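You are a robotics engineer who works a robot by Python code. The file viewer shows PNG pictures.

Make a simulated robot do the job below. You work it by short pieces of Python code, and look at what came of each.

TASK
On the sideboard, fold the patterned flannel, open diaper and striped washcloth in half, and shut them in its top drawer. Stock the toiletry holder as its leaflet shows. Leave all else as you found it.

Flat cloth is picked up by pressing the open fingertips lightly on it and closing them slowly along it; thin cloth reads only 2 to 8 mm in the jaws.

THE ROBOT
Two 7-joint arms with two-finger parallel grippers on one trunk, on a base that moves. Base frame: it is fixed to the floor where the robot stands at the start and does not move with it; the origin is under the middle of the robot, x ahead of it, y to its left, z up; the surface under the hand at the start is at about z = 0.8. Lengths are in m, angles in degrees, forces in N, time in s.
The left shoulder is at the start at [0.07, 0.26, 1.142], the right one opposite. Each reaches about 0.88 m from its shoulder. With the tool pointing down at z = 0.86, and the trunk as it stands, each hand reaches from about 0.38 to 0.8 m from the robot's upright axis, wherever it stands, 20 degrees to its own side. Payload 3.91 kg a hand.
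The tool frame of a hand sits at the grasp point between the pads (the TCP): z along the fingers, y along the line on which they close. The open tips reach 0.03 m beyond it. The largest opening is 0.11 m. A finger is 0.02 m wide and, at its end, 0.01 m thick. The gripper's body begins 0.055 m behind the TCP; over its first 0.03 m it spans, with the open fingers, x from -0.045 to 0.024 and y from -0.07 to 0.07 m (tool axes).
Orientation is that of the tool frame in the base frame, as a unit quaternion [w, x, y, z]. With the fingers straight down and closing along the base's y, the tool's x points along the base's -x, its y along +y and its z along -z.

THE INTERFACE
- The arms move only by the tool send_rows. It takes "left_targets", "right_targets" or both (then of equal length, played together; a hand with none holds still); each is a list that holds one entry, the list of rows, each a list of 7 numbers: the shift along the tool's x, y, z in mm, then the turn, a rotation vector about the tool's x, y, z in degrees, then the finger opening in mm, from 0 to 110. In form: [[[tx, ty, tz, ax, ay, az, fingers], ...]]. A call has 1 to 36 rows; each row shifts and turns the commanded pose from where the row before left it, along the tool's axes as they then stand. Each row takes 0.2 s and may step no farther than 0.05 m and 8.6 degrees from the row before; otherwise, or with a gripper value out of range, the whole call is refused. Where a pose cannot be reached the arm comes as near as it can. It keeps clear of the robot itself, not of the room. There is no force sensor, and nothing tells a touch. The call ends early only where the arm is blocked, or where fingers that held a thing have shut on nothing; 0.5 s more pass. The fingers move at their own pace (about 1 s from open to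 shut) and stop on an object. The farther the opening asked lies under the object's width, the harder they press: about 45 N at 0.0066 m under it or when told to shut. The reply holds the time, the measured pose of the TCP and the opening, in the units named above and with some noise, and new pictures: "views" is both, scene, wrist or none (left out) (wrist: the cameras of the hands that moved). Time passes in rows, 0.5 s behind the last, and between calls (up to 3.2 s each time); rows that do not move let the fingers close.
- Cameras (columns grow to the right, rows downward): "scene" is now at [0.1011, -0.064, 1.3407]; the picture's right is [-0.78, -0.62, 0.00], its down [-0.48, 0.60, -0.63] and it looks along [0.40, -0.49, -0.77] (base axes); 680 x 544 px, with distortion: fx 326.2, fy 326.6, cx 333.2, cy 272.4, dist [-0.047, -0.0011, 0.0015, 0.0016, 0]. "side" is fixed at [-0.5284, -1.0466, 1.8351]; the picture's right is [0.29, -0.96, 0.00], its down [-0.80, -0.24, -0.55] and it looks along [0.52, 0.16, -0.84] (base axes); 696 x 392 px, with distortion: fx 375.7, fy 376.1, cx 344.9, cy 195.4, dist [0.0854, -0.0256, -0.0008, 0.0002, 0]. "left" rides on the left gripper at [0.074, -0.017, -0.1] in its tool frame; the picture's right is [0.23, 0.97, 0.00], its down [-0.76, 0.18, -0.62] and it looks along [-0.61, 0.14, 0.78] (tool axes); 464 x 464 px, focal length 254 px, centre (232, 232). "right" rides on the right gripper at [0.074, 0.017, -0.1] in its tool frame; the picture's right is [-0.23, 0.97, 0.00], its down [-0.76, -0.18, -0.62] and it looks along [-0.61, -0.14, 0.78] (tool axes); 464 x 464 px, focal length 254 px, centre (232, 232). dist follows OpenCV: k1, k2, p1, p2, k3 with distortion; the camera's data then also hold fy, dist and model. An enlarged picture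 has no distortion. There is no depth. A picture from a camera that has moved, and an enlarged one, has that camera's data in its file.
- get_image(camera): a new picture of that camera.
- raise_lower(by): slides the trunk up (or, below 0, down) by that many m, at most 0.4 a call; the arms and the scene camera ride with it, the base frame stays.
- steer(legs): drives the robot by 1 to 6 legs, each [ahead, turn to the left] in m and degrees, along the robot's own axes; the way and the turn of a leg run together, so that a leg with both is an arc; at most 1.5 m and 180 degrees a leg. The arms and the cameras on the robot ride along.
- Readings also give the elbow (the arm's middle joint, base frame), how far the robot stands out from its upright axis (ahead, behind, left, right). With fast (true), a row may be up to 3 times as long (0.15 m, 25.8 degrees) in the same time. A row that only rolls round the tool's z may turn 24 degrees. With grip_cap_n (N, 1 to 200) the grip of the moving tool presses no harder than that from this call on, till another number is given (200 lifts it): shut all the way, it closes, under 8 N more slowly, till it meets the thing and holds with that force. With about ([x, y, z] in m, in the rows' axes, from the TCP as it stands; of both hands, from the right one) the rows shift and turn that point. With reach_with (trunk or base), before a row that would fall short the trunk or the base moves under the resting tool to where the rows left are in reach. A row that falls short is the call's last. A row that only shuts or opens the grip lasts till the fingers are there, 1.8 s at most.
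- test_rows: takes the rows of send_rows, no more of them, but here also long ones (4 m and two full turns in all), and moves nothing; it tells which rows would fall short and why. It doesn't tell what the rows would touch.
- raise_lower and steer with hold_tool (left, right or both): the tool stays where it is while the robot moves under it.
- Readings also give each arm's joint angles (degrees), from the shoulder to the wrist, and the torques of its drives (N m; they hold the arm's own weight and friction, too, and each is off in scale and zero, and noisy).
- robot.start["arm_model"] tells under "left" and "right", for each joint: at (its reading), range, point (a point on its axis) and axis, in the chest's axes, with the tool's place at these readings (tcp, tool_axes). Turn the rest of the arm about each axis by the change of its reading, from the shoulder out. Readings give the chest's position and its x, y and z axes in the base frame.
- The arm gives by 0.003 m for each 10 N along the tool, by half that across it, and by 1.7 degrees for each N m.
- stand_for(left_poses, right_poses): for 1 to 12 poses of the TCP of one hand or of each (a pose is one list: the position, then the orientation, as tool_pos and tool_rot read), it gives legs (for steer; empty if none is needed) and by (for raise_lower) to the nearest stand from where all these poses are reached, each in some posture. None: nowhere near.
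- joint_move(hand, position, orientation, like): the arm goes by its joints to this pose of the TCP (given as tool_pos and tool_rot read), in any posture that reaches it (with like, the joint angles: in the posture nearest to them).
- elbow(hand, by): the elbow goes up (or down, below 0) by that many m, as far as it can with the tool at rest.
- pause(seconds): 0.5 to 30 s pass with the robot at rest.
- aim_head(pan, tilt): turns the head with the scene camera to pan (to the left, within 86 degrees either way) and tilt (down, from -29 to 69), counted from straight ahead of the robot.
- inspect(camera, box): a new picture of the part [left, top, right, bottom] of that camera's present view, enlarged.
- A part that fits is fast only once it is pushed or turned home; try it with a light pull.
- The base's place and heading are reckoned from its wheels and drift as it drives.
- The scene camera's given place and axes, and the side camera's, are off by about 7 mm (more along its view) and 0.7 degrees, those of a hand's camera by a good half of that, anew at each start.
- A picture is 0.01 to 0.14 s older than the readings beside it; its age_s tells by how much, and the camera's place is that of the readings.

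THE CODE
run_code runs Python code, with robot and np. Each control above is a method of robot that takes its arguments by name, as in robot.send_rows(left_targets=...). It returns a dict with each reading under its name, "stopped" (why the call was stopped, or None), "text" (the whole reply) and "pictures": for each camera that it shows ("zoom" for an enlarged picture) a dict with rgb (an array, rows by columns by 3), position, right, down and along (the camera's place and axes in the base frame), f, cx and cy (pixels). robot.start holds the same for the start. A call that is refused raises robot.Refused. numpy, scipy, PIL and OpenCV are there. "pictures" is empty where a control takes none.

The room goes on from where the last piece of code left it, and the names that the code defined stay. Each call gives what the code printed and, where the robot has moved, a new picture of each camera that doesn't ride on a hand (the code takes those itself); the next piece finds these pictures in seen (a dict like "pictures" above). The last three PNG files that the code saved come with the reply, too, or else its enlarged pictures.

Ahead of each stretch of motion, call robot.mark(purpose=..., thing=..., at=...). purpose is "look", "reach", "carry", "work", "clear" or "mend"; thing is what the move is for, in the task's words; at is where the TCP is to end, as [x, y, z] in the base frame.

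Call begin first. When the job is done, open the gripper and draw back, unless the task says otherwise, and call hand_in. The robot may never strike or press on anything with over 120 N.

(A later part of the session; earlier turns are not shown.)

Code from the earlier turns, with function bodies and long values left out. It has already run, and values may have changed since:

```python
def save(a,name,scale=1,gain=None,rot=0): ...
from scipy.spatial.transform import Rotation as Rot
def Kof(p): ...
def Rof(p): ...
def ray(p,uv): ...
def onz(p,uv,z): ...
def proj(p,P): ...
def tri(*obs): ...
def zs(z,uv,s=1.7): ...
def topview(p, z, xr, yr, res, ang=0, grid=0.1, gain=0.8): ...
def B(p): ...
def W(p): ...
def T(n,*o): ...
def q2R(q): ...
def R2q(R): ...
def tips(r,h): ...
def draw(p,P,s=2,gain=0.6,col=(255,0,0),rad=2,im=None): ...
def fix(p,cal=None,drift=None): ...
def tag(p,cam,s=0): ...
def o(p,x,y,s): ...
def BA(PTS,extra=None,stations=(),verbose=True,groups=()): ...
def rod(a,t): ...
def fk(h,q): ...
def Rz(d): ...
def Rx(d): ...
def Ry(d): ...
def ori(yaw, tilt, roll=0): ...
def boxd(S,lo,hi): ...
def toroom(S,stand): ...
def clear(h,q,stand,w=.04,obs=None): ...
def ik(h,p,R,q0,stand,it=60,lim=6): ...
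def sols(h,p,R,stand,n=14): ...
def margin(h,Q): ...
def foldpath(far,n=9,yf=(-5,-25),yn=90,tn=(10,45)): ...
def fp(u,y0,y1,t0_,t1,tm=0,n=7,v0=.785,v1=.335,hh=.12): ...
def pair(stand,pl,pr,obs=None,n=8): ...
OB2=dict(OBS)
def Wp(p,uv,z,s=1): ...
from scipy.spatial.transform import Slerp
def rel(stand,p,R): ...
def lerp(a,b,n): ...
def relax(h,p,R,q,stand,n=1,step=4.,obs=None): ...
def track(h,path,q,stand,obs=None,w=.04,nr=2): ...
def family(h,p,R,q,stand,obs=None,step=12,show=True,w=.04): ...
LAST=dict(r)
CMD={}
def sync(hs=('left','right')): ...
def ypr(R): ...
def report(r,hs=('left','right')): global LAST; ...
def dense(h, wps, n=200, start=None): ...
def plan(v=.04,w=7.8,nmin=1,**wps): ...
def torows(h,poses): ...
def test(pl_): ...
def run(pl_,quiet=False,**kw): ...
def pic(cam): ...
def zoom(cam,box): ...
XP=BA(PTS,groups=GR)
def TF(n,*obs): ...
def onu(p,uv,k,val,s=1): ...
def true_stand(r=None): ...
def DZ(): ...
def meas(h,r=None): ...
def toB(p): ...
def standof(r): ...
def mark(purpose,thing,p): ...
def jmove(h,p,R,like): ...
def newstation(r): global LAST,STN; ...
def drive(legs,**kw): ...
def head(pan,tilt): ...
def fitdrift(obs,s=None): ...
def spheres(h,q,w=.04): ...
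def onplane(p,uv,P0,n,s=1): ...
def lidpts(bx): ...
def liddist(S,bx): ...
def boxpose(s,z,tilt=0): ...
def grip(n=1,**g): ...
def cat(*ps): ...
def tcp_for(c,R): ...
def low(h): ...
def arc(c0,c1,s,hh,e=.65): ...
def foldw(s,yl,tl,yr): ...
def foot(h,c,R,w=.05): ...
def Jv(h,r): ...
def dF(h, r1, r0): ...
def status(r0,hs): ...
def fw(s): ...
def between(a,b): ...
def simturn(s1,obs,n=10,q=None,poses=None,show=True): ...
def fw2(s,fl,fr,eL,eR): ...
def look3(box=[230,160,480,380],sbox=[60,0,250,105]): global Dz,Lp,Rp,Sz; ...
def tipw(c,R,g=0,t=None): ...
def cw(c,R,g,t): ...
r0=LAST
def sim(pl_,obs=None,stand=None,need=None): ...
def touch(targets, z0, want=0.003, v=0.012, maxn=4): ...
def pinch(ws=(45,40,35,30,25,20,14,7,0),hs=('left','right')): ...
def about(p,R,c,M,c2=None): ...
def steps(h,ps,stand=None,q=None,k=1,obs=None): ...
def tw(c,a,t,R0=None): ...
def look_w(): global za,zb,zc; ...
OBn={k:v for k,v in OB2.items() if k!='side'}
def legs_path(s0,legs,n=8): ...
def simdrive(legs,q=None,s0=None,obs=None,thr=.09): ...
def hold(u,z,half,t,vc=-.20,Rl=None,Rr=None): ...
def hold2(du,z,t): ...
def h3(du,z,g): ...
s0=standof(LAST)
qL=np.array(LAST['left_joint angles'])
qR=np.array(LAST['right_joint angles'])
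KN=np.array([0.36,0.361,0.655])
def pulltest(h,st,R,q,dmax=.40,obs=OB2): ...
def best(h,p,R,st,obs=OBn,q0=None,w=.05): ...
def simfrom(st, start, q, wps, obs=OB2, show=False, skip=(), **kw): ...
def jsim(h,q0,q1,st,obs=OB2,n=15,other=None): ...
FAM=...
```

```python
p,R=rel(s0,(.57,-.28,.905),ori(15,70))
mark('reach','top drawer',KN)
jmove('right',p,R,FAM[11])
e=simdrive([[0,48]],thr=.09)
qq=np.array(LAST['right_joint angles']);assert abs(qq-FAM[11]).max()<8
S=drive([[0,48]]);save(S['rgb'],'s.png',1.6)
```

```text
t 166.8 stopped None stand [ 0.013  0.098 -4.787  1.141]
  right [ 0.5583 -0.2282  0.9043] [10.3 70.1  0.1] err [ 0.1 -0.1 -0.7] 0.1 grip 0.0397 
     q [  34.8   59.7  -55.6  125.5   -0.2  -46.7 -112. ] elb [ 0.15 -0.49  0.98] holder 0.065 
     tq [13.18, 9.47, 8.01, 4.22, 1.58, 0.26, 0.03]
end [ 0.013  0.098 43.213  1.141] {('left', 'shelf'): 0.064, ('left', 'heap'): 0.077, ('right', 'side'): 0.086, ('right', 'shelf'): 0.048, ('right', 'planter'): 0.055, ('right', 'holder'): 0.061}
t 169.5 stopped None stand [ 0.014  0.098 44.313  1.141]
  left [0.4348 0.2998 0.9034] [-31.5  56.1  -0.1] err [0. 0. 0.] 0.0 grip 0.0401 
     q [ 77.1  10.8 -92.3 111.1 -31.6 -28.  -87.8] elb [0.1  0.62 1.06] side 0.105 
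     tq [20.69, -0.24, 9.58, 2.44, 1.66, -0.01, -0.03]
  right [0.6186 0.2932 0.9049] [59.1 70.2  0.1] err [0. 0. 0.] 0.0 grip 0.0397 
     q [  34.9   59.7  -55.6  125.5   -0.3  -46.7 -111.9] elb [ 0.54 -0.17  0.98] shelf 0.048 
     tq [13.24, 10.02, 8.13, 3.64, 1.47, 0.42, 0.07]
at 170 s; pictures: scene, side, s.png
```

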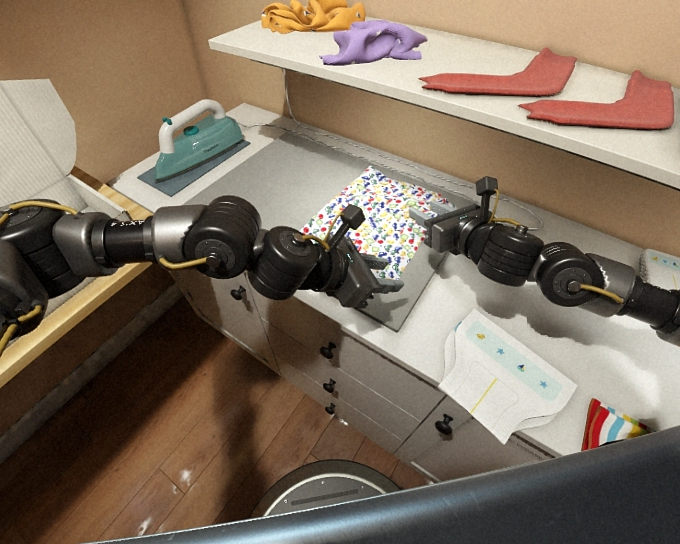

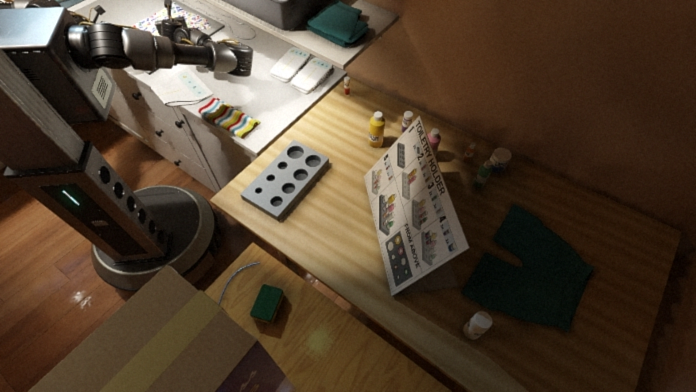

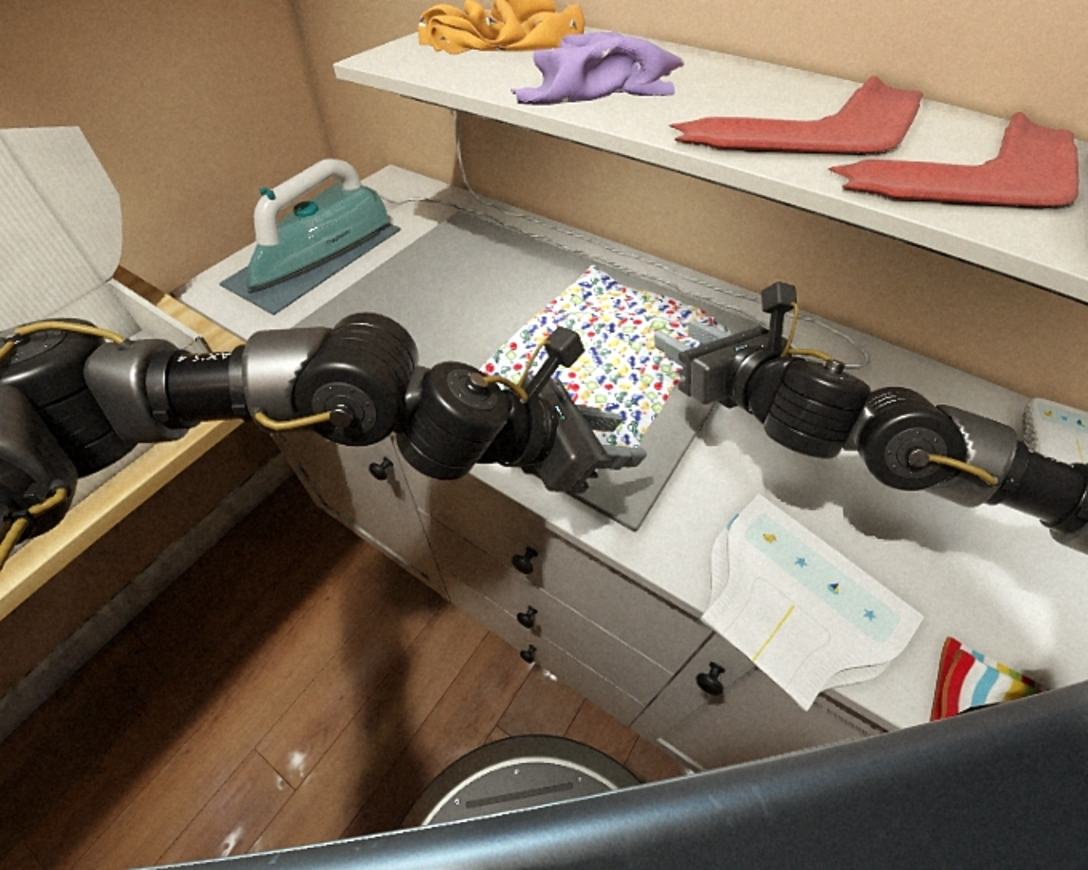

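```python
names=['k1','k2','k3','kL','kR','matNR','matNL','sbFL','shelf','ironpad']
print({n:W(XP[n]).round(3) for n in names})
Z1=zoom('scene',[220,270,470,470]);Z2=zoom('scene',[110,20,360,220])
save(draw(fix(Z1),[XP[n] for n in names],1.6,0.7,(255,0,0),3),'a.png');save(draw(fix(Z2),[XP[n] for n in names],1.6,0.9,(255,0,0),3),'b.png')
for Z in(Z1,Z2):print({n:(proj(fix(Z),XP[n])[0]*1.6).round() for n in names})
```

```text
{'k1': array([0.362, 0.361, 0.655]), 'k2': array([0.361, 0.363, 0.415]), 'k3': array([0.36 , 0.362, 0.178]), 'kL': array([0.357, 0.635, 0.655]), 'kR': array([0.359, 0.081, 0.658]), 'matNR': array([0.412, 0.238, 0.803]), 'matNL': array([0.411, 0.841, 0.802]), 'sbFL': array([0.912, 1.107, 0.796]), 'shelf': array([ 0.617, -0.6  ,  1.117]), 'ironpad': array([0.428, 0.894, 0.8  ])}
{'k1': array([473., 343.]), 'k2': array([474., 495.]), 'k3': array([479., 595.]), 'kL': array([91., 99.]), 'kR': array([977., 678.]), 'matNR': array([773., 261.]), 'matNL': array([-157., -276.]), 'sbFL': array([ 123., -724.]), 'shelf': array([8989., 1493.]), 'ironpad': array([-192., -324.])}
{'k1': array([ 949., 1394.]), 'k2': array([ 950., 1538.]), 'k3': array([ 954., 1632.]), 'kL': array([ 588., 1164.]), 'kR': array([1425., 1711.]), 'matNR': array([1232., 1317.]), 'matNL': array([355., 810.]), 'sbFL': array([619., 388.]), 'shelf': array([8987., 2480.]), 'ironpad': array([321., 765.])}
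at 170 s; pictures: a.png, b.png
```

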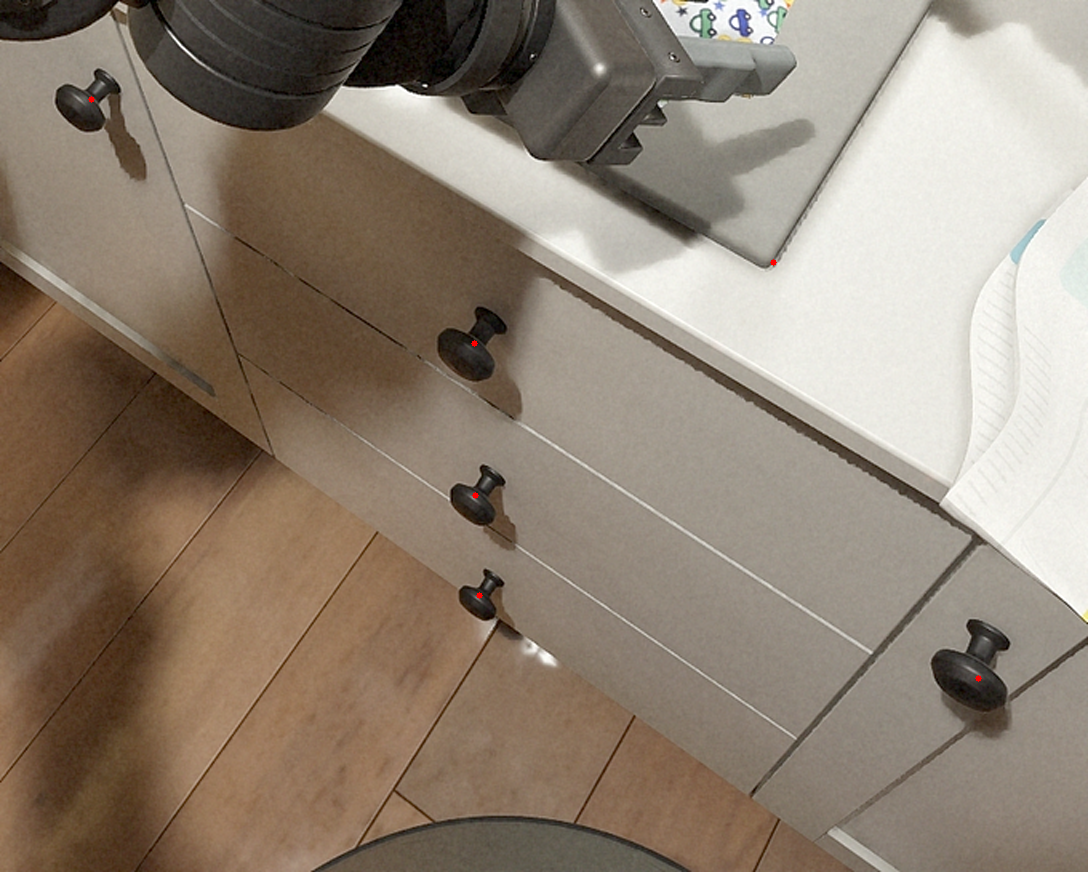

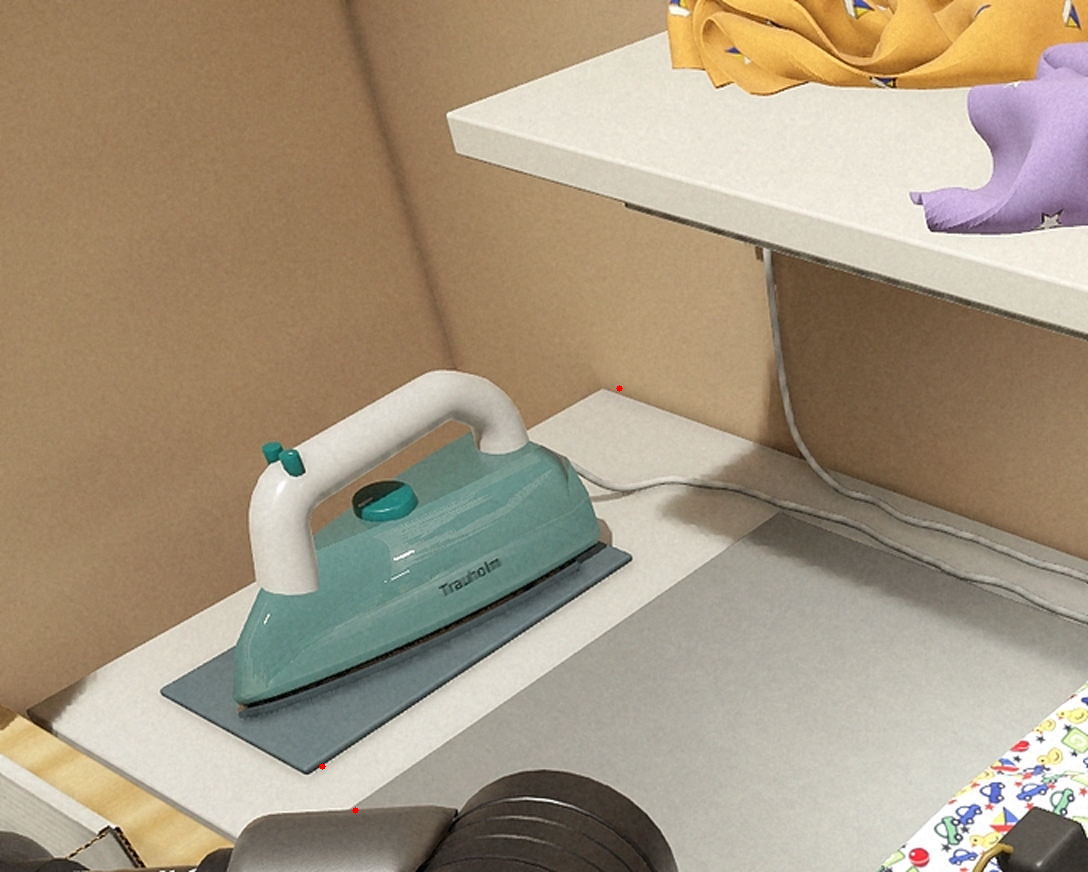

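```python
fitdrift([('k1',o(Z1,466,354,1.6)),('k2',o(Z1,472,504,1.6)),('k3',o(Z1,477,603,1.6)),('kL',o(Z1,80,108,1.6)),('kR',o(Z1,969,680,1.6)),('matNR',o(Z1,770,267,1.6)),('sbFL',o(Z2,603,388,1.6)),('ironpad',o(Z2,307,772,1.6))])
print('knob',Wp(Z1,(466,354),.655,1.6),'foot',onu(Z1,(490,320),1,.361,1.6))
s0=standof(LAST);qL=np.array(LAST['left_joint angles']);qR=np.array(LAST['right_joint angles'])
for yaw,tilt in [(-15,75),(-10,72),(-20,72)]:
    R=ori(yaw,tilt);p=KN-R[:,2]*.008
    wp=[(np.array([0.33,0.34,0.875]),ori(-25,60),55),(np.array([0.275,0.375,0.76]),ori(yaw-3,tilt-5),55),(p-R[:,2]*.07,R,55),(p,R,55)]
    r=simfrom(s0,{},{'left':qL},dict(left=wp))
    if r:print('     ',pulltest('left',s0,R,r[1]['left'],.38))
```

```text
drift [0.0197 0.0003] -0.4052468928392637 res [ 0.9 -2.3 -1.4 -1.8 -1.3 -1.5  0.7  0.1  3.9  1.4 -1.8  0.2  0.2  2.4 -0.2  1.5] stand [ 0.016  0.102 43.695  1.141]
knob [0.3595 0.3604 0.655 ] foot [0.3826 0.361  0.6543]
   left 12 [  28.   24.  -90.   91.   19.   -6. -145.] (0.026, 'side') m 12 elb [-0.08  0.54  0.82]
      ((0.094, 'chest'), 10, array([  28.,   24.,  -90.,   91.,   19.,   -6., -145.]), array([   1.,   59., -101.,  109.,   41.,   21., -162.]), array([-0.33,  0.56,  0.92]))
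   left 12 [  26.   23.  -89.   94.   21.  -14. -147.] (0.029, 'side') m 12 elb [-0.08  0.53  0.82]
      ((0.086, 'chest'), 9, array([  26.,   23.,  -89.,   94.,   21.,  -14., -147.]), array([  -2.,   58., -100.,  112.,   44.,   15., -163.]), array([-0.33,  0.55,  0.92]))
   left 12 [  32.   25.  -92.   92.   13.   -7. -142.] (0.021, 'side') m 13 elb [-0.07  0.56  0.84]
      ((0.083, 'ltab'), 9, array([  32.,   25.,  -92.,   92.,   13.,   -7., -142.]), array([   6.,   61., -104.,  111.,   35.,   18., -163.]), array([-0.32,  0.58,  0.93]))
at 170 s; pictures: none, as the robot has not moved
```

```python
KN=np.array([0.360,0.361,0.656]);Rk=ori(-12,77);pk=KN-Rk[:,2]*.014
mark('reach','top drawer knob',pk)
wp=[(np.array([0.325,0.34,0.875]),ori(-25,61),50),(np.array([0.27,0.375,0.76]),ori(-16,72),52),(pk-Rk[:,2]*.05,Rk,52)]
P=plan(left=wp);sim(P,OB2,need=.02);run(P)
Lp=pic('left');Z1=zoom('scene',[250,280,400,400])
save(draw(fix(Lp),[B(KN)],2,0.6,(255,0,0),3),'a.png');save(draw(fix(Z1),[B(KN)],1.5,0.7,(255,0,0),3),'b.png')
```

```text
sim left 10 (array([  23.,   30.,  -89.,   99.,   24.,   -6., -150.]), (0.051, 'chest'), 12)
  between arms 0.109
t 172.0 stopped None stand [ 0.016  0.102 43.595  1.141]
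  left [0.2985 0.3743 0.6703] [-12.1  76.9   0.1] err [-0.5  0.4 -0.1] 0.2 grip 0.0531 
     q [  22.4   30.7  -88.7   99.7   23.8   -6.1 -150. ] elb [-0.15  0.54  0.82] side 0.084 
     tq [9.44, 2.07, 4.27, 10.09, 0.96, 0.91, -0.02]
at 172 s; pictures: scene, side, a.png, b.png
```

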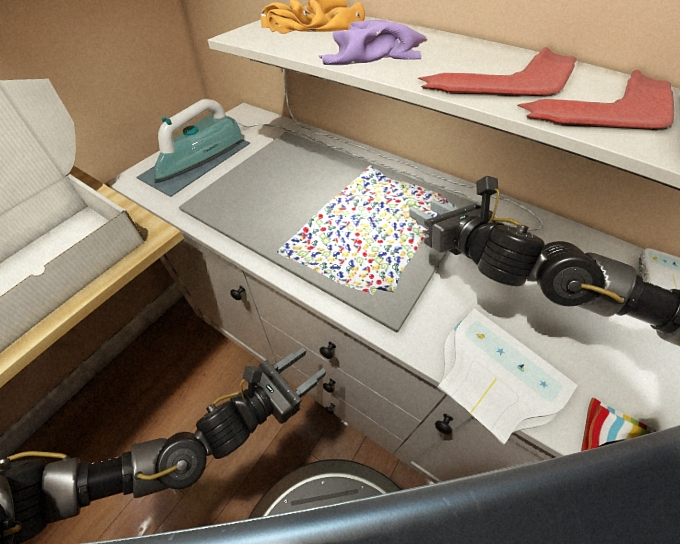

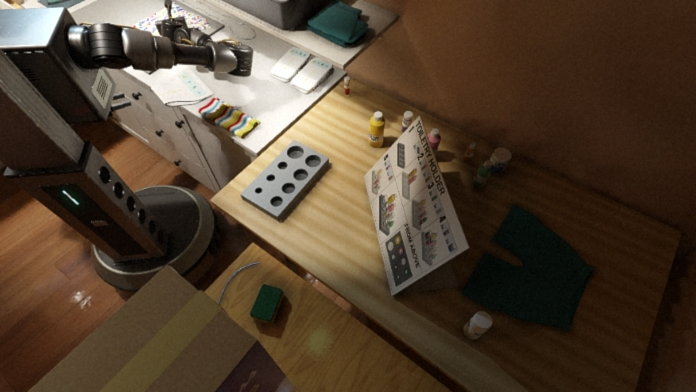

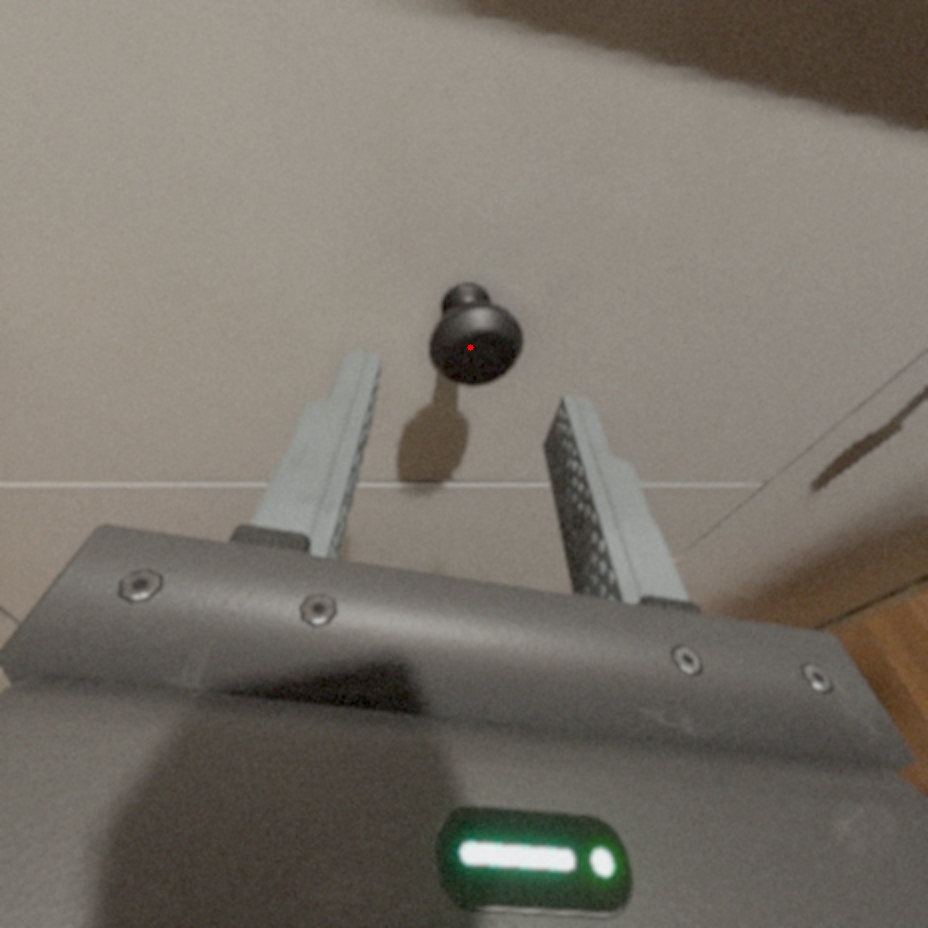

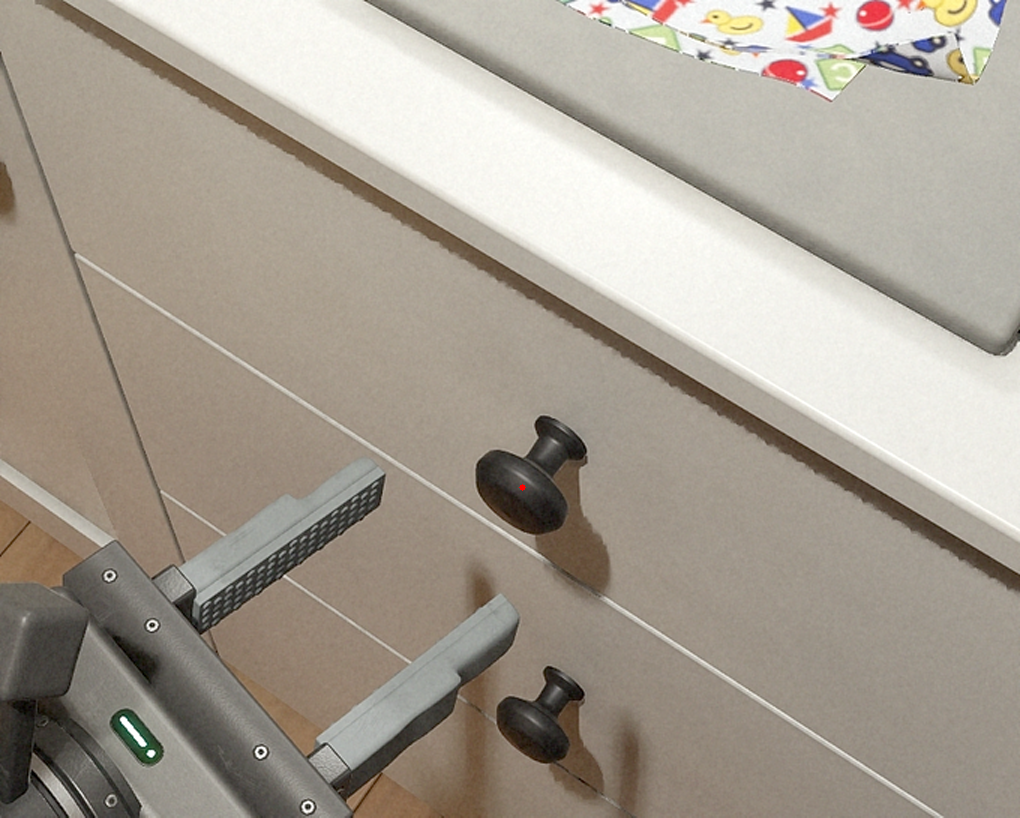

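```python
TF('k1b',o(Lp,476,344,2),o(Z1,521,491,1.5));KN=W(XP['k1b']);print(KN)
assert np.linalg.norm(KN-[.36,.361,.656])<.008
pk=KN-Rk[:,2]*.013
run(plan(v=.02,left=[(pk,Rk,50)]),quiet=True,grip_cap_n=30)
r0=LAST;run(grip(left=0),quiet=True,grip_cap_n=30);status(r0,['left'])
mark('work','top drawer',pk-[.27,0,0])
r0=LAST;run(plan(v=.01,left=[(pk-[.015,0,0],Rk,0)]),quiet=True);status(r0,['left'])
err=np.linalg.norm(meas('left')[0]-CMD['left'][0]);assert err<.008 and LAST['left_grip_width']>.02
P=plan(v=.03,left=[(pk-[.27,0,0],Rk,0)]);run(P);status(r0,['left'])
S=pic('scene');save(S['rgb'],'a.png',1.6,.8);Lp=pic('left');save(Lp['rgb'],'b.png',1.6,.7)
```

```text
k1b [0.3576 0.3598 0.6595] [0.0002, 0.0002]
Traceback (most recent call last):
  File "code104", line 1, in <module>
    TF('k1b',o(Lp,476,344,2),o(Z1,521,491,1.5));KN=W(XP['k1b']);print(KN)
                                                     ~~^^^^^^^
KeyError: 'k1b'
at 172 s; pictures: none, as the robot has not moved
```

```python
KN=np.array([0.3585,0.360,0.658])
pk=KN-Rk[:,2]*.013
run(plan(v=.02,left=[(pk,Rk,50)]),quiet=True,grip_cap_n=30)
r0=LAST;run(grip(left=0),quiet=True,grip_cap_n=30);status(r0,['left'])
mark('work','top drawer',pk-[.27,0,0])
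r0=LAST;run(plan(v=.01,left=[(pk-[.015,0,0],Rk,0)]),quiet=True);status(r0,['left'])
err=np.linalg.norm(meas('left')[0]-CMD['left'][0]);assert err<.008 and LAST['left_grip_width']>.02
P=plan(v=.03,left=[(pk-[.27,0,0],Rk,0)]);run(P);status(r0,['left'])
S=pic('scene');save(S['rgb'],'a.png',1.6,.8);Lp=pic('left');save(Lp['rgb'],'b.png',1.6,.7)
```

```text
left tip [0.3703 0.3559 0.6461] err [-0.9 -1.4  0.8] dF [ 4.7 -2.8 -1.9] grip 0.0359
  left tip [0.3585 0.3557 0.6461] err [ 2.3 -1.6  0.8] dF [ 8.1 -3.1 -2.1] grip 0.0359
t 177.6 stopped None stand [ 0.016  0.101 43.595  1.141]
  left [0.0776 0.3601 0.6619] [-11.8  77.1   0.2] err [ 1.5 -2.6  1. ] 0.3 grip 0.0359 
     q [   3.7   51.2  -95.2  110.7   37.8   11.6 -161.7] elb [-0.31  0.54  0.88] chest 0.094 
     tq [2.92, 12.04, 2.85, 8.02, 2.19, 0.73, 0.0]
  left tip [0.1028 0.3548 0.6464] err [ 1.5 -2.6  1. ] dF [28.1 -6.8 -7.8] grip 0.0359
at 178 s; pictures: scene, side, a.png, b.png
```

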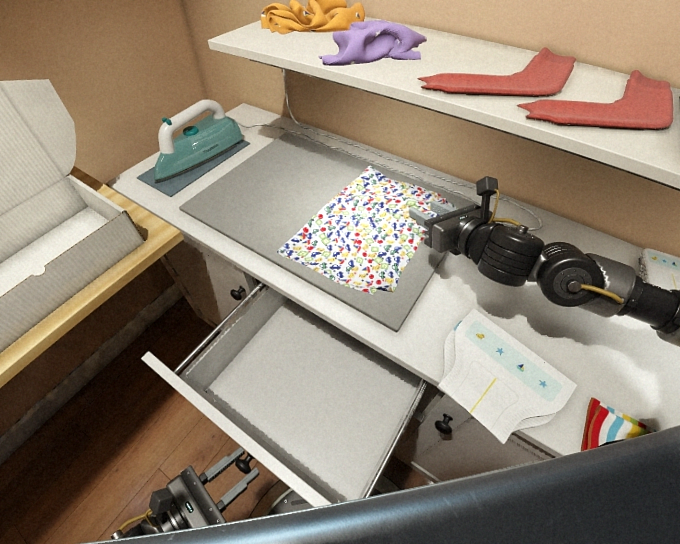

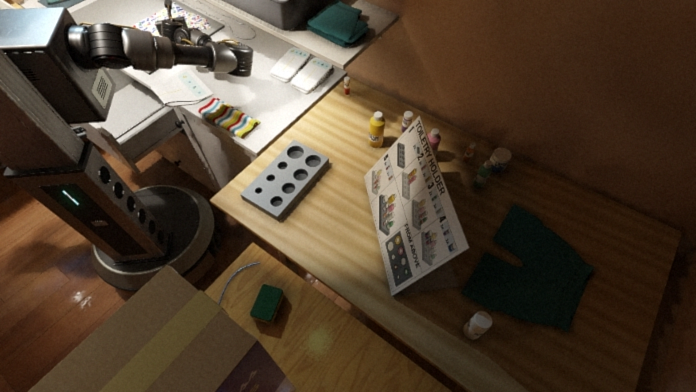

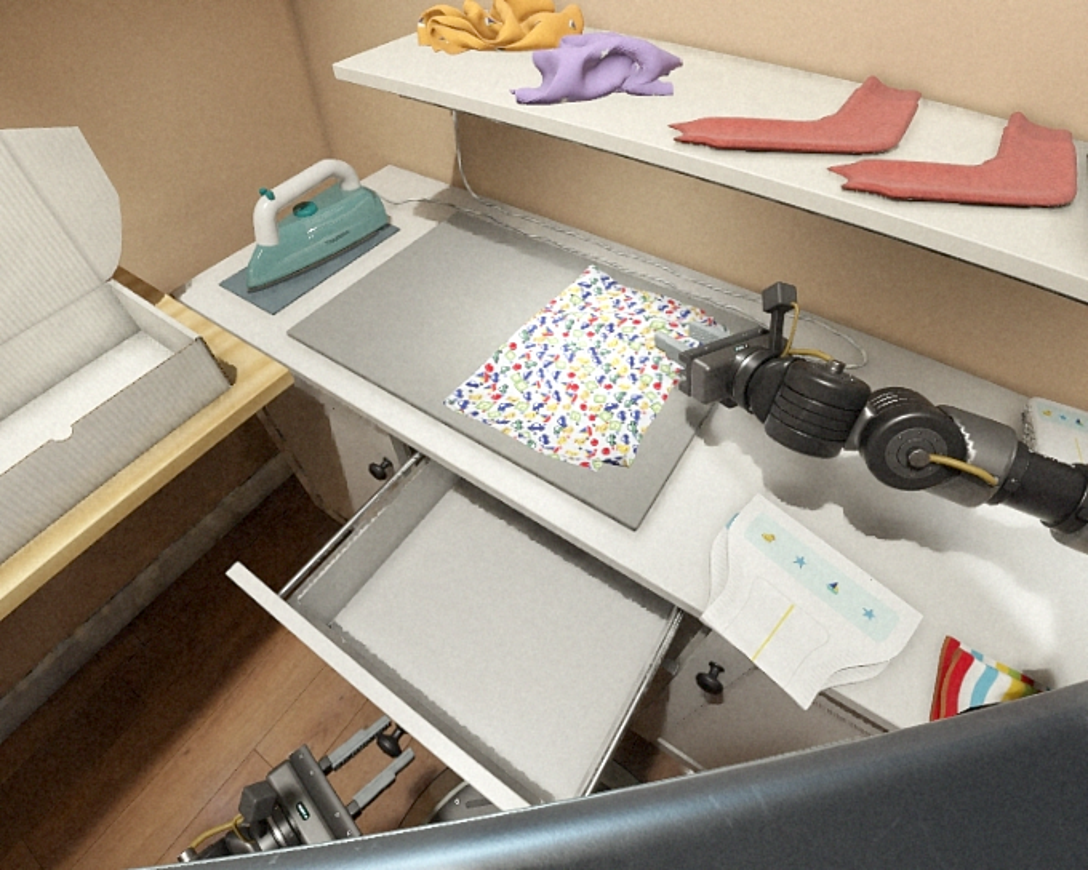

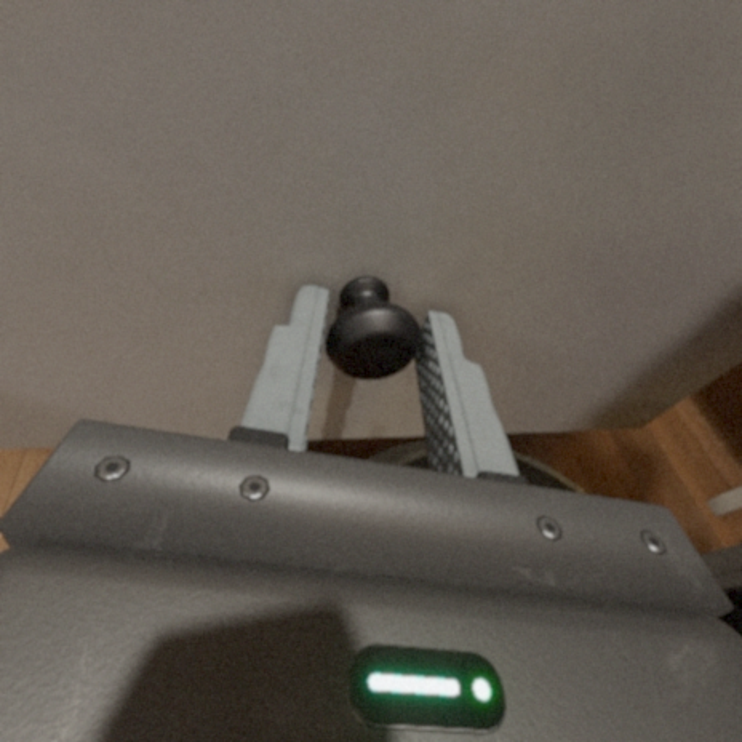

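```python
Z1=zoom('scene',[130,260,450,520]);save(Z1['rgb'],'a.png',1.7,.8)
D1=zoom('side',[40,60,220,220]);save(D1['rgb'],'b.png',2,.6)
print(Z1['rgb'].shape,D1['rgb'].shape)
```

```text
(545, 680, 3) (390, 696, 3)
at 178 s; pictures: a.png, b.png
```

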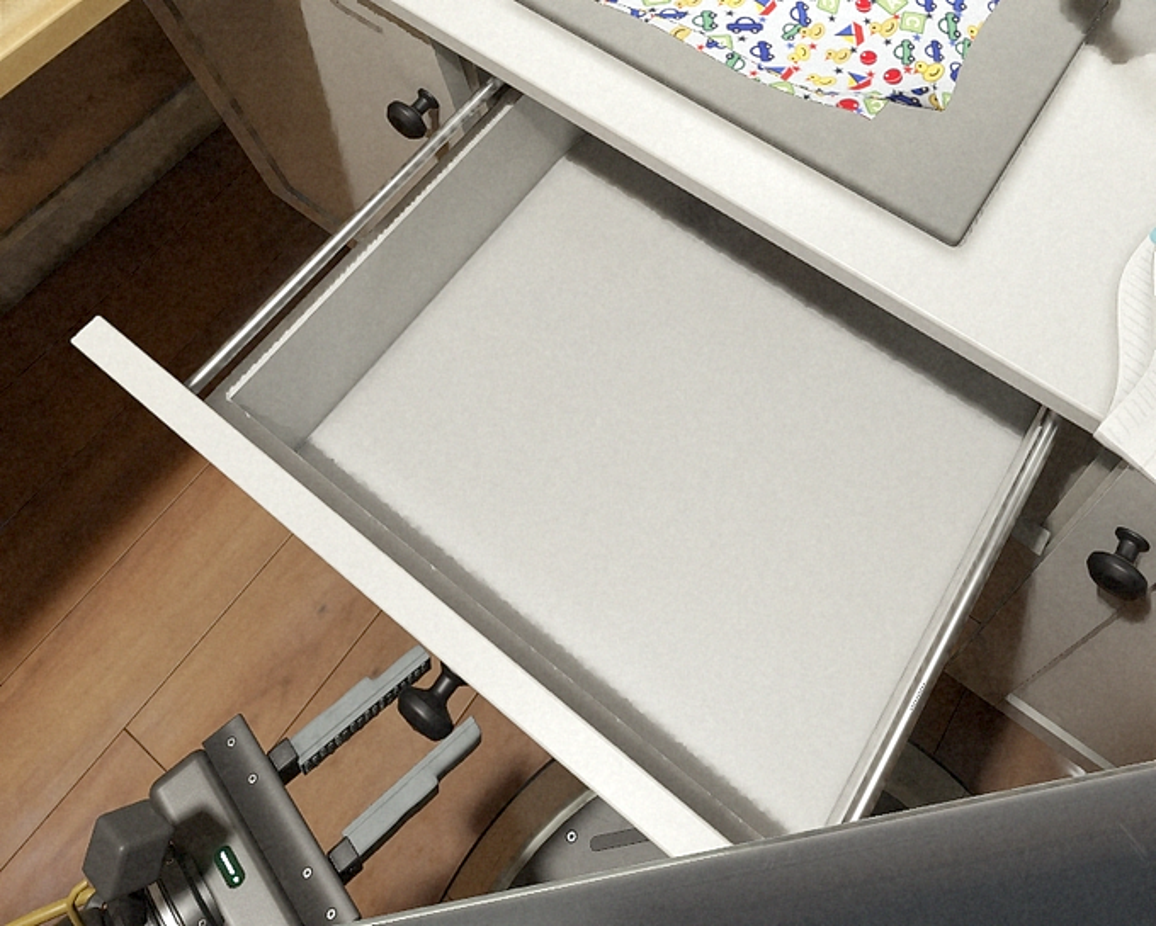

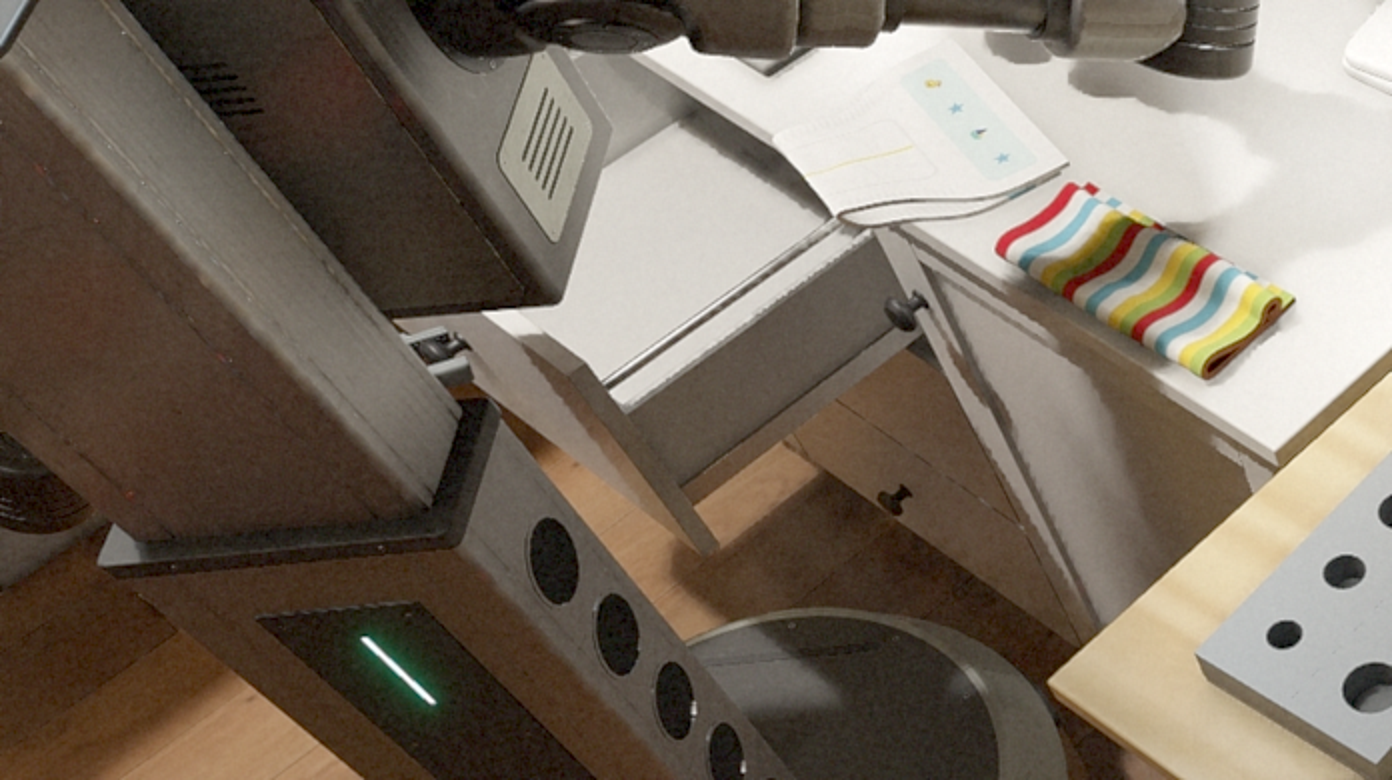

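```python
print('panel TL outer',onu(Z1,(72,342),0,.114,1.7),' at z.76',Wp(Z1,(72,342),.76,1.7),Wp(Z1,(97,317),.76,1.7))
TF('tmp1',o(Z1,567,157,1.7),o(D1,678,121,2))
for z in(.54,.56,.58):print(z,'floor LF',Wp(Z1,(297,449),z,1.7),'L far',Wp(Z1,(567,157),z,1.7),'R far',Wp(Z1,(1022,432),z,1.7),'R near',Wp(Z1,(830,822),z,1.7))
for z in(.64,.66,.68,.7):print(z,'wall top L',Wp(Z1,(229,398),z,1.7),'rail L',Wp(Z1,(190,388),z,1.7),Wp(Z1,(497,85),z,1.7),'rail R',Wp(Z1,(1050,412),z,1.7),Wp(Z1,(850,820),z,1.7))
for n,uv in dict(panelTR=(585,362),panelBR=(715,548),railR=(607,384),wallR=(628,412),wallRb=(683,487)).items():print(n,onu(D1,uv,0,.132,2))
s0=standof(LAST)
for z in(.7,.8,.9):print(z,[ (Rz(-s0[2])@(Wp(D1,uv,z,2)-[s0[0],s0[1],0])).round(3) for uv in[(97,568),(455,535),(495,403)]])
```

```text
panel TL outer [0.114  0.6065 0.7684]  at z.76 [0.1139 0.6129 0.76  ] [0.1306 0.6139 0.76  ]
tmp1 [0.4334 0.5591 0.5735] [0.0012, 0.0012]
0.54 floor LF [0.1516 0.5786 0.54  ] L far [0.4458 0.5757 0.54  ] R far [0.4512 0.1603 0.54  ] R near [0.1794 0.1545 0.54  ]
0.56 floor LF [0.1509 0.5686 0.56  ] L far [0.4376 0.5657 0.56  ] R far [0.4429 0.1607 0.56  ] R near [0.1779 0.1551 0.56  ]
0.58 floor LF [0.1501 0.5585 0.58  ] L far [0.4295 0.5557 0.58  ] R far [0.4346 0.1612 0.58  ] R near [0.1765 0.1557 0.58  ]
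0.64 wall top L [0.1455 0.5885 0.64  ] rail L [0.1358 0.6143 0.64  ] [0.4248 0.6119 0.64  ] rail R [0.4311 0.1535 0.64  ] [0.1786 0.1495 0.64  ]
0.66 wall top L [0.1448 0.5768 0.66  ] rail L [0.1354 0.6018 0.66  ] [0.416  0.5995 0.66  ] rail R [0.4222 0.1542 0.66  ] [0.177  0.1504 0.66  ]
0.68 wall top L [0.1441 0.565  0.68  ] rail L [0.135  0.5893 0.68  ] [0.4073 0.587  0.68  ] rail R [0.4133 0.155  0.68  ] [0.1753 0.1512 0.68  ]
0.7 wall top L [0.1434 0.5532 0.7   ] rail L [0.1345 0.5767 0.7   ] [0.3986 0.5746 0.7   ] rail R [0.4044 0.1557 0.7   ] [0.1737 0.1521 0.7   ]
panelTR [0.132  0.1182 0.7699]
panelBR [0.132  0.14   0.5135]
railR [0.132  0.1018 0.7557]
wallR [0.132  0.1003 0.7238]
wallRb [0.132  0.0998 0.6299]
0.7 [array([-0.006,  0.304,  0.7  ]), array([-0.006,  0.042,  0.7  ]), array([0.129, 0.043, 0.7  ])]
0.8 [array([-0.092,  0.207,  0.8  ]), array([-0.092, -0.032,  0.8  ]), array([ 0.032, -0.031,  0.8  ])]
0.9 [array([-0.177,  0.11 ,  0.9  ]), array([-0.177, -0.107,  0.9  ]), array([-0.066, -0.106,  0.9  ])]
at 178 s; pictures: none, as the robot has not moved
```

```python
mark('work','top drawer',pk-[.38,0,0]);r0=LAST
for d in (.32,.34,.36,.38):
    P=plan(v=.02,left=[(pk-[d,.003,0],Rk,0)]);sim(P,OB2,need=.03);run(P,quiet=True) if d==.32 else globals().update(LAST=robot.send_rows(left_targets=[torows('left',P['left'])]))
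    CMD['left']=P['left'][-1][:2];status(r0,['left']);print(LAST['stopped'])
    if meas('left')[0][0]-CMD['left'][0][0]>.0045 or LAST['stopped'] or LAST['left_grip_width']<.03:break
report(LAST,['left']);print('out by',pk[0]-meas('left')[0][0])
Z1=zoom('scene',[110,250,450,520]);save(Z1['rgb'],'a.png',1.7,.8);Lp=pic('left');save(Lp['rgb'],'b.png',1.2,.7)
```

```text
sim left 4 (array([  -0.,   55.,  -97.,  110.,   41.,   18., -162.]), (0.098, 'chest'), 10)
  between arms 0.38
  left tip [0.0535 0.3546 0.6464] err [2.2 0.2 1. ] dF [ 5.3  4.9 -0.7] grip 0.0359
None
sim left 2 (array([  -1.,   57.,  -98.,  109.,   43.,   20., -162.]), (0.119, 'chest'), 10)
  between arms 0.38
  left tip [0.0327 0.3545 0.6464] err [1.4 0.1 1. ] dF [ 6.4  4.9 -0.3] grip 0.0359
None
sim left 2 (array([  -3.,   58.,  -99.,  109.,   44.,   23., -162.]), (0.129, 'chest'), 10)
  between arms 0.38
  left tip [0.0129 0.3544 0.6465] err [1.7 0.  1.1] dF [ 7.2  3.9 -0.9] grip 0.0359
None
sim left 2 (array([  -5.,   59.,  -99.,  108.,   46.,   26., -162.]), (0.135, 'ltab'), 10)
  between arms 0.38
  left tip [-0.007   0.3544  0.6465] err [ 1.7 -0.   1.1] dF [ 8.9  2.9 -1.9] grip 0.0359
None
t 181.4 stopped None stand [ 0.016  0.102 43.595  1.141]
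  left [-0.0322  0.3596  0.662 ] [-11.8  77.1   0.2] err [ 1.7 -0.   1.1] 0.3 grip 0.0359 
     q [  -5.3   59.   -98.7  107.7   46.1   25.4 -161.9] elb [-0.37  0.54  0.92] ltab 0.138 
     tq [-1.77, 13.25, -0.46, 7.12, 1.07, 1.05, -0.01]
out by 0.37827616522742574
at 181 s; pictures: scene, side, a.png, b.png
```

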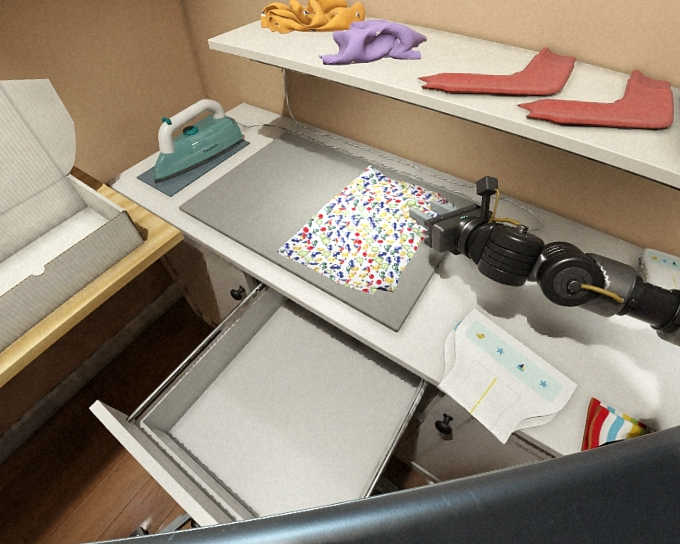

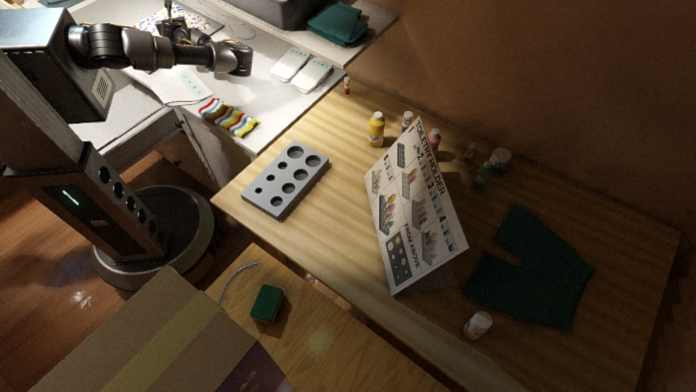

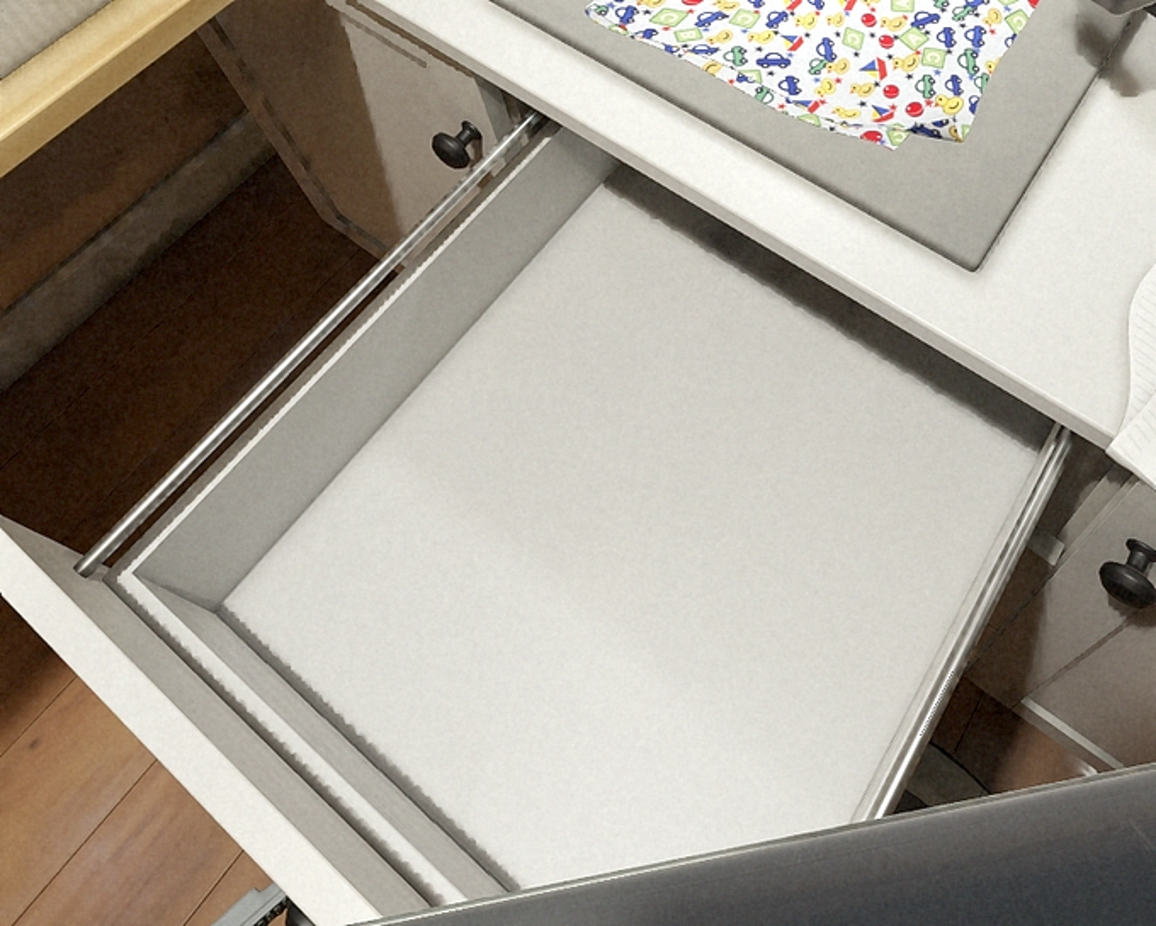

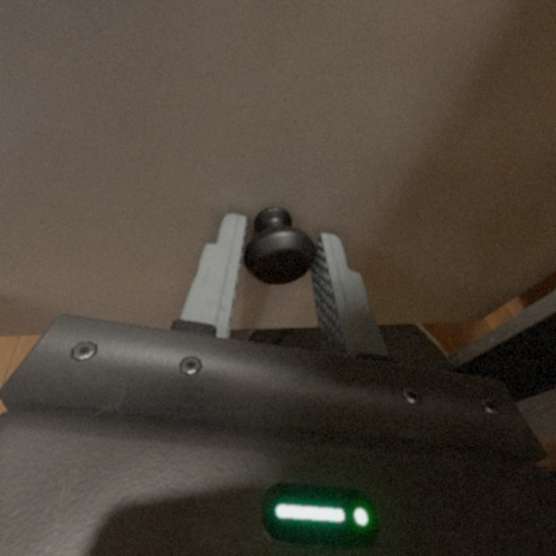

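```python
for z in(.56,.57,.58):print(z,'floor LF',Wp(Z1,(220,609),z,1.7),'front',Wp(Z1,(515,888),z,1.7),'R',Wp(Z1,(1035,452),z,1.7),Wp(Z1,(852,820),z,1.7))
for z in(.66,.67,.68):print(z,'wall in top',Wp(Z1,(135,577),z,1.7),'out',Wp(Z1,(108,577),z,1.7))
print('rail',onu(Z1,(82,570),0,.024,1.7),[Wp(Z1,(82,570),z,1.7) for z in(.70,.71,.72)],[Wp(Z1,(878,818),z,1.7) for z in(.70,.72)])
DRW={'dL':([.02,.563,.53],[.39,.585,.712]),'dR':([.02,.139,.53],[.39,.160,.712]),'dF':([.02,.14,.53],[.044,.585,.68]),'dP':([.004,.114,.52],[.025,.609,.77]),'dK':([-.035,.34,.64],[.005,.38,.68])}
OB3={**OB2,**DRW};OBn3={**OBn,**DRW}
def lay_R(yaw,lu,lv):return Rx(lv)@Ry(-lu)@ori(yaw,0)   # tips lean lu towards +u and lv towards +v
def pathbest(h,path,st,obs,n=4,w=.012):
    out=[]
    p,R=path[-1]
    for q in sols(h,p,R,st,n)[:2]:
        for qq in family(h,p,R,q,st,show=False,step=25):
            t=track(h,path[::-1],qq,st,obs,w,nr=0)
            if t:out.append((min(margin(h,t[0]),12+400*(t[1][0]-.01)),t[1],round(margin(h,t[0])),t[0][-1].round(),qq.round(),t[2][0][4,:3].round(2)))
    out.sort(key=lambda x:-x[0]);return out[0][1:] if out else None
def seg(a,b,n=5):
    sl=Slerp([0,1],Rot.from_matrix([a[1],b[1]]));return [(np.array(a[0])+(np.array(b[0])-a[0])*t,sl(t).as_matrix()) for t in np.linspace(0,1,n)]
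import time;t0=time.time()
c,s_=np.cos(np.radians(43.6)),np.sin(np.radians(43.6))
for b,zc in[(.17,1.142),(.22,1.142)]:
    st=[.016-b*c,.102-b*s_,43.6,zc];print(np.round(st,3))
    for yaw in(-90,-60):
        print(' L',yaw,pathbest('left',seg(([.35,.495,.83],lay_R(yaw,30,8)),([.135,.495,.615],lay_R(yaw,-5,10))),st,OB3))
    for yaw in(-60,-90,90):
        print(' R',yaw,pathbest('right',seg(([.35,.215,.83],lay_R(yaw,10,0)),([.135,.215,.615],lay_R(yaw,-10,-10))),st,OB3))
print(time.time()-t0)
```

```text
0.56 floor LF [0.0375 0.5655 0.56  ] front [0.0385 0.3014 0.56  ] R [0.4393 0.1606 0.56  ] [0.1769 0.1561 0.56  ]
0.57 floor LF [0.0386 0.5605 0.57  ] front [0.0396 0.2998 0.57  ] R [0.4352 0.1609 0.57  ] [0.1761 0.1564 0.57  ]
0.58 floor LF [0.0397 0.5555 0.58  ] front [0.0406 0.2983 0.58  ] R [0.4311 0.1611 0.58  ] [0.1754 0.1567 0.58  ]
0.66 wall in top [0.0311 0.5715 0.66  ] out [0.0221 0.5847 0.66  ]
0.67 wall in top [0.0325 0.5657 0.67  ] out [0.0236 0.5787 0.67  ]
0.68 wall in top [0.0338 0.5599 0.68  ] out [0.0251 0.5727 0.68  ]
rail [0.024  0.5681 0.7126] [array([0.022 , 0.5759, 0.7   ]), array([0.0236, 0.5697, 0.71  ]), array([0.0252, 0.5634, 0.72  ])] [array([0.1747, 0.1501, 0.7   ]), array([0.173, 0.151, 0.72 ])]
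[-0.107 -0.015 43.6    1.142]
 L -90 ((-0.013, 'dP'), 2, array([ 47.,  -7.,  -5.,  68., -70., -80., 125.]), array([ 28.,   1.,  -7.,  66., -78., -97., 131.]), array([-0.09,  0.37,  0.82]))
 L -60 ((-0.015, 'dP'), 5, array([ 46.,  -8.,  -4.,  69., -69., -80., 153.]), array([ 27.,   1.,  -7.,  67., -75., -97., 157.]), array([-0.09,  0.36,  0.82]))
 R -60 ((-0.009, 'dR'), 10, array([  99.,   15., -114.,  109.,  -74.,   -6.,  106.]), array([  68.,   -5., -119.,   85.,  -61.,   -5.,  104.]), array([0.33, 0.12, 0.99]))
 R -90 ((-0.001, 'dR'), 12, array([ 100.,   14., -116.,  109.,  -72.,   -5.,  137.]), array([  69.,   -5., -121.,   85.,  -60.,   -4.,  135.]), array([0.33, 0.13, 0.99]))
 R 90 None
[-0.143 -0.05  43.6    1.142]
 L -90 ((0.014, 'dP'), 14, array([ 56.,  -2., -18.,  52., -58., -65., 121.]), array([ 39.,   6., -23.,  52., -67., -82., 129.]), array([-0.1 ,  0.38,  0.87]))
 L -60 ((0.011, 'dL'), 9, array([ 57.,  -2., -20.,  52., -59., -63., 153.]), array([ 40.,   6., -25.,  51., -69., -80., 161.]), array([-0.1 ,  0.39,  0.87]))
 R -60 ((-0.009, 'dR'), 5, array([  94.,   15., -108.,   96.,  -79.,   -6.,   94.]), array([  67.,   -4., -113.,   73.,  -66.,   -2.,   93.]), array([0.29, 0.09, 0.98]))
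 R -90 ((-0.001, 'dR'), 15, array([ 100.,   13., -118.,   97.,  -69.,   -1.,  127.]), array([  71.,   -6., -122.,   75.,  -59.,    3.,  128.]), array([0.29, 0.1 , 1.  ]))
 R 90 ((0.02, 'dR'), 14, array([ 100.,   13., -117.,   97.,  -70.,   -2.,  -54.]), array([  70.,   -6., -121.,   75.,  -60.,    2.,  -52.]), array([0.29, 0.1 , 1.  ]))
0.8231551647186279
at 181 s; pictures: none, as the robot has not moved
```

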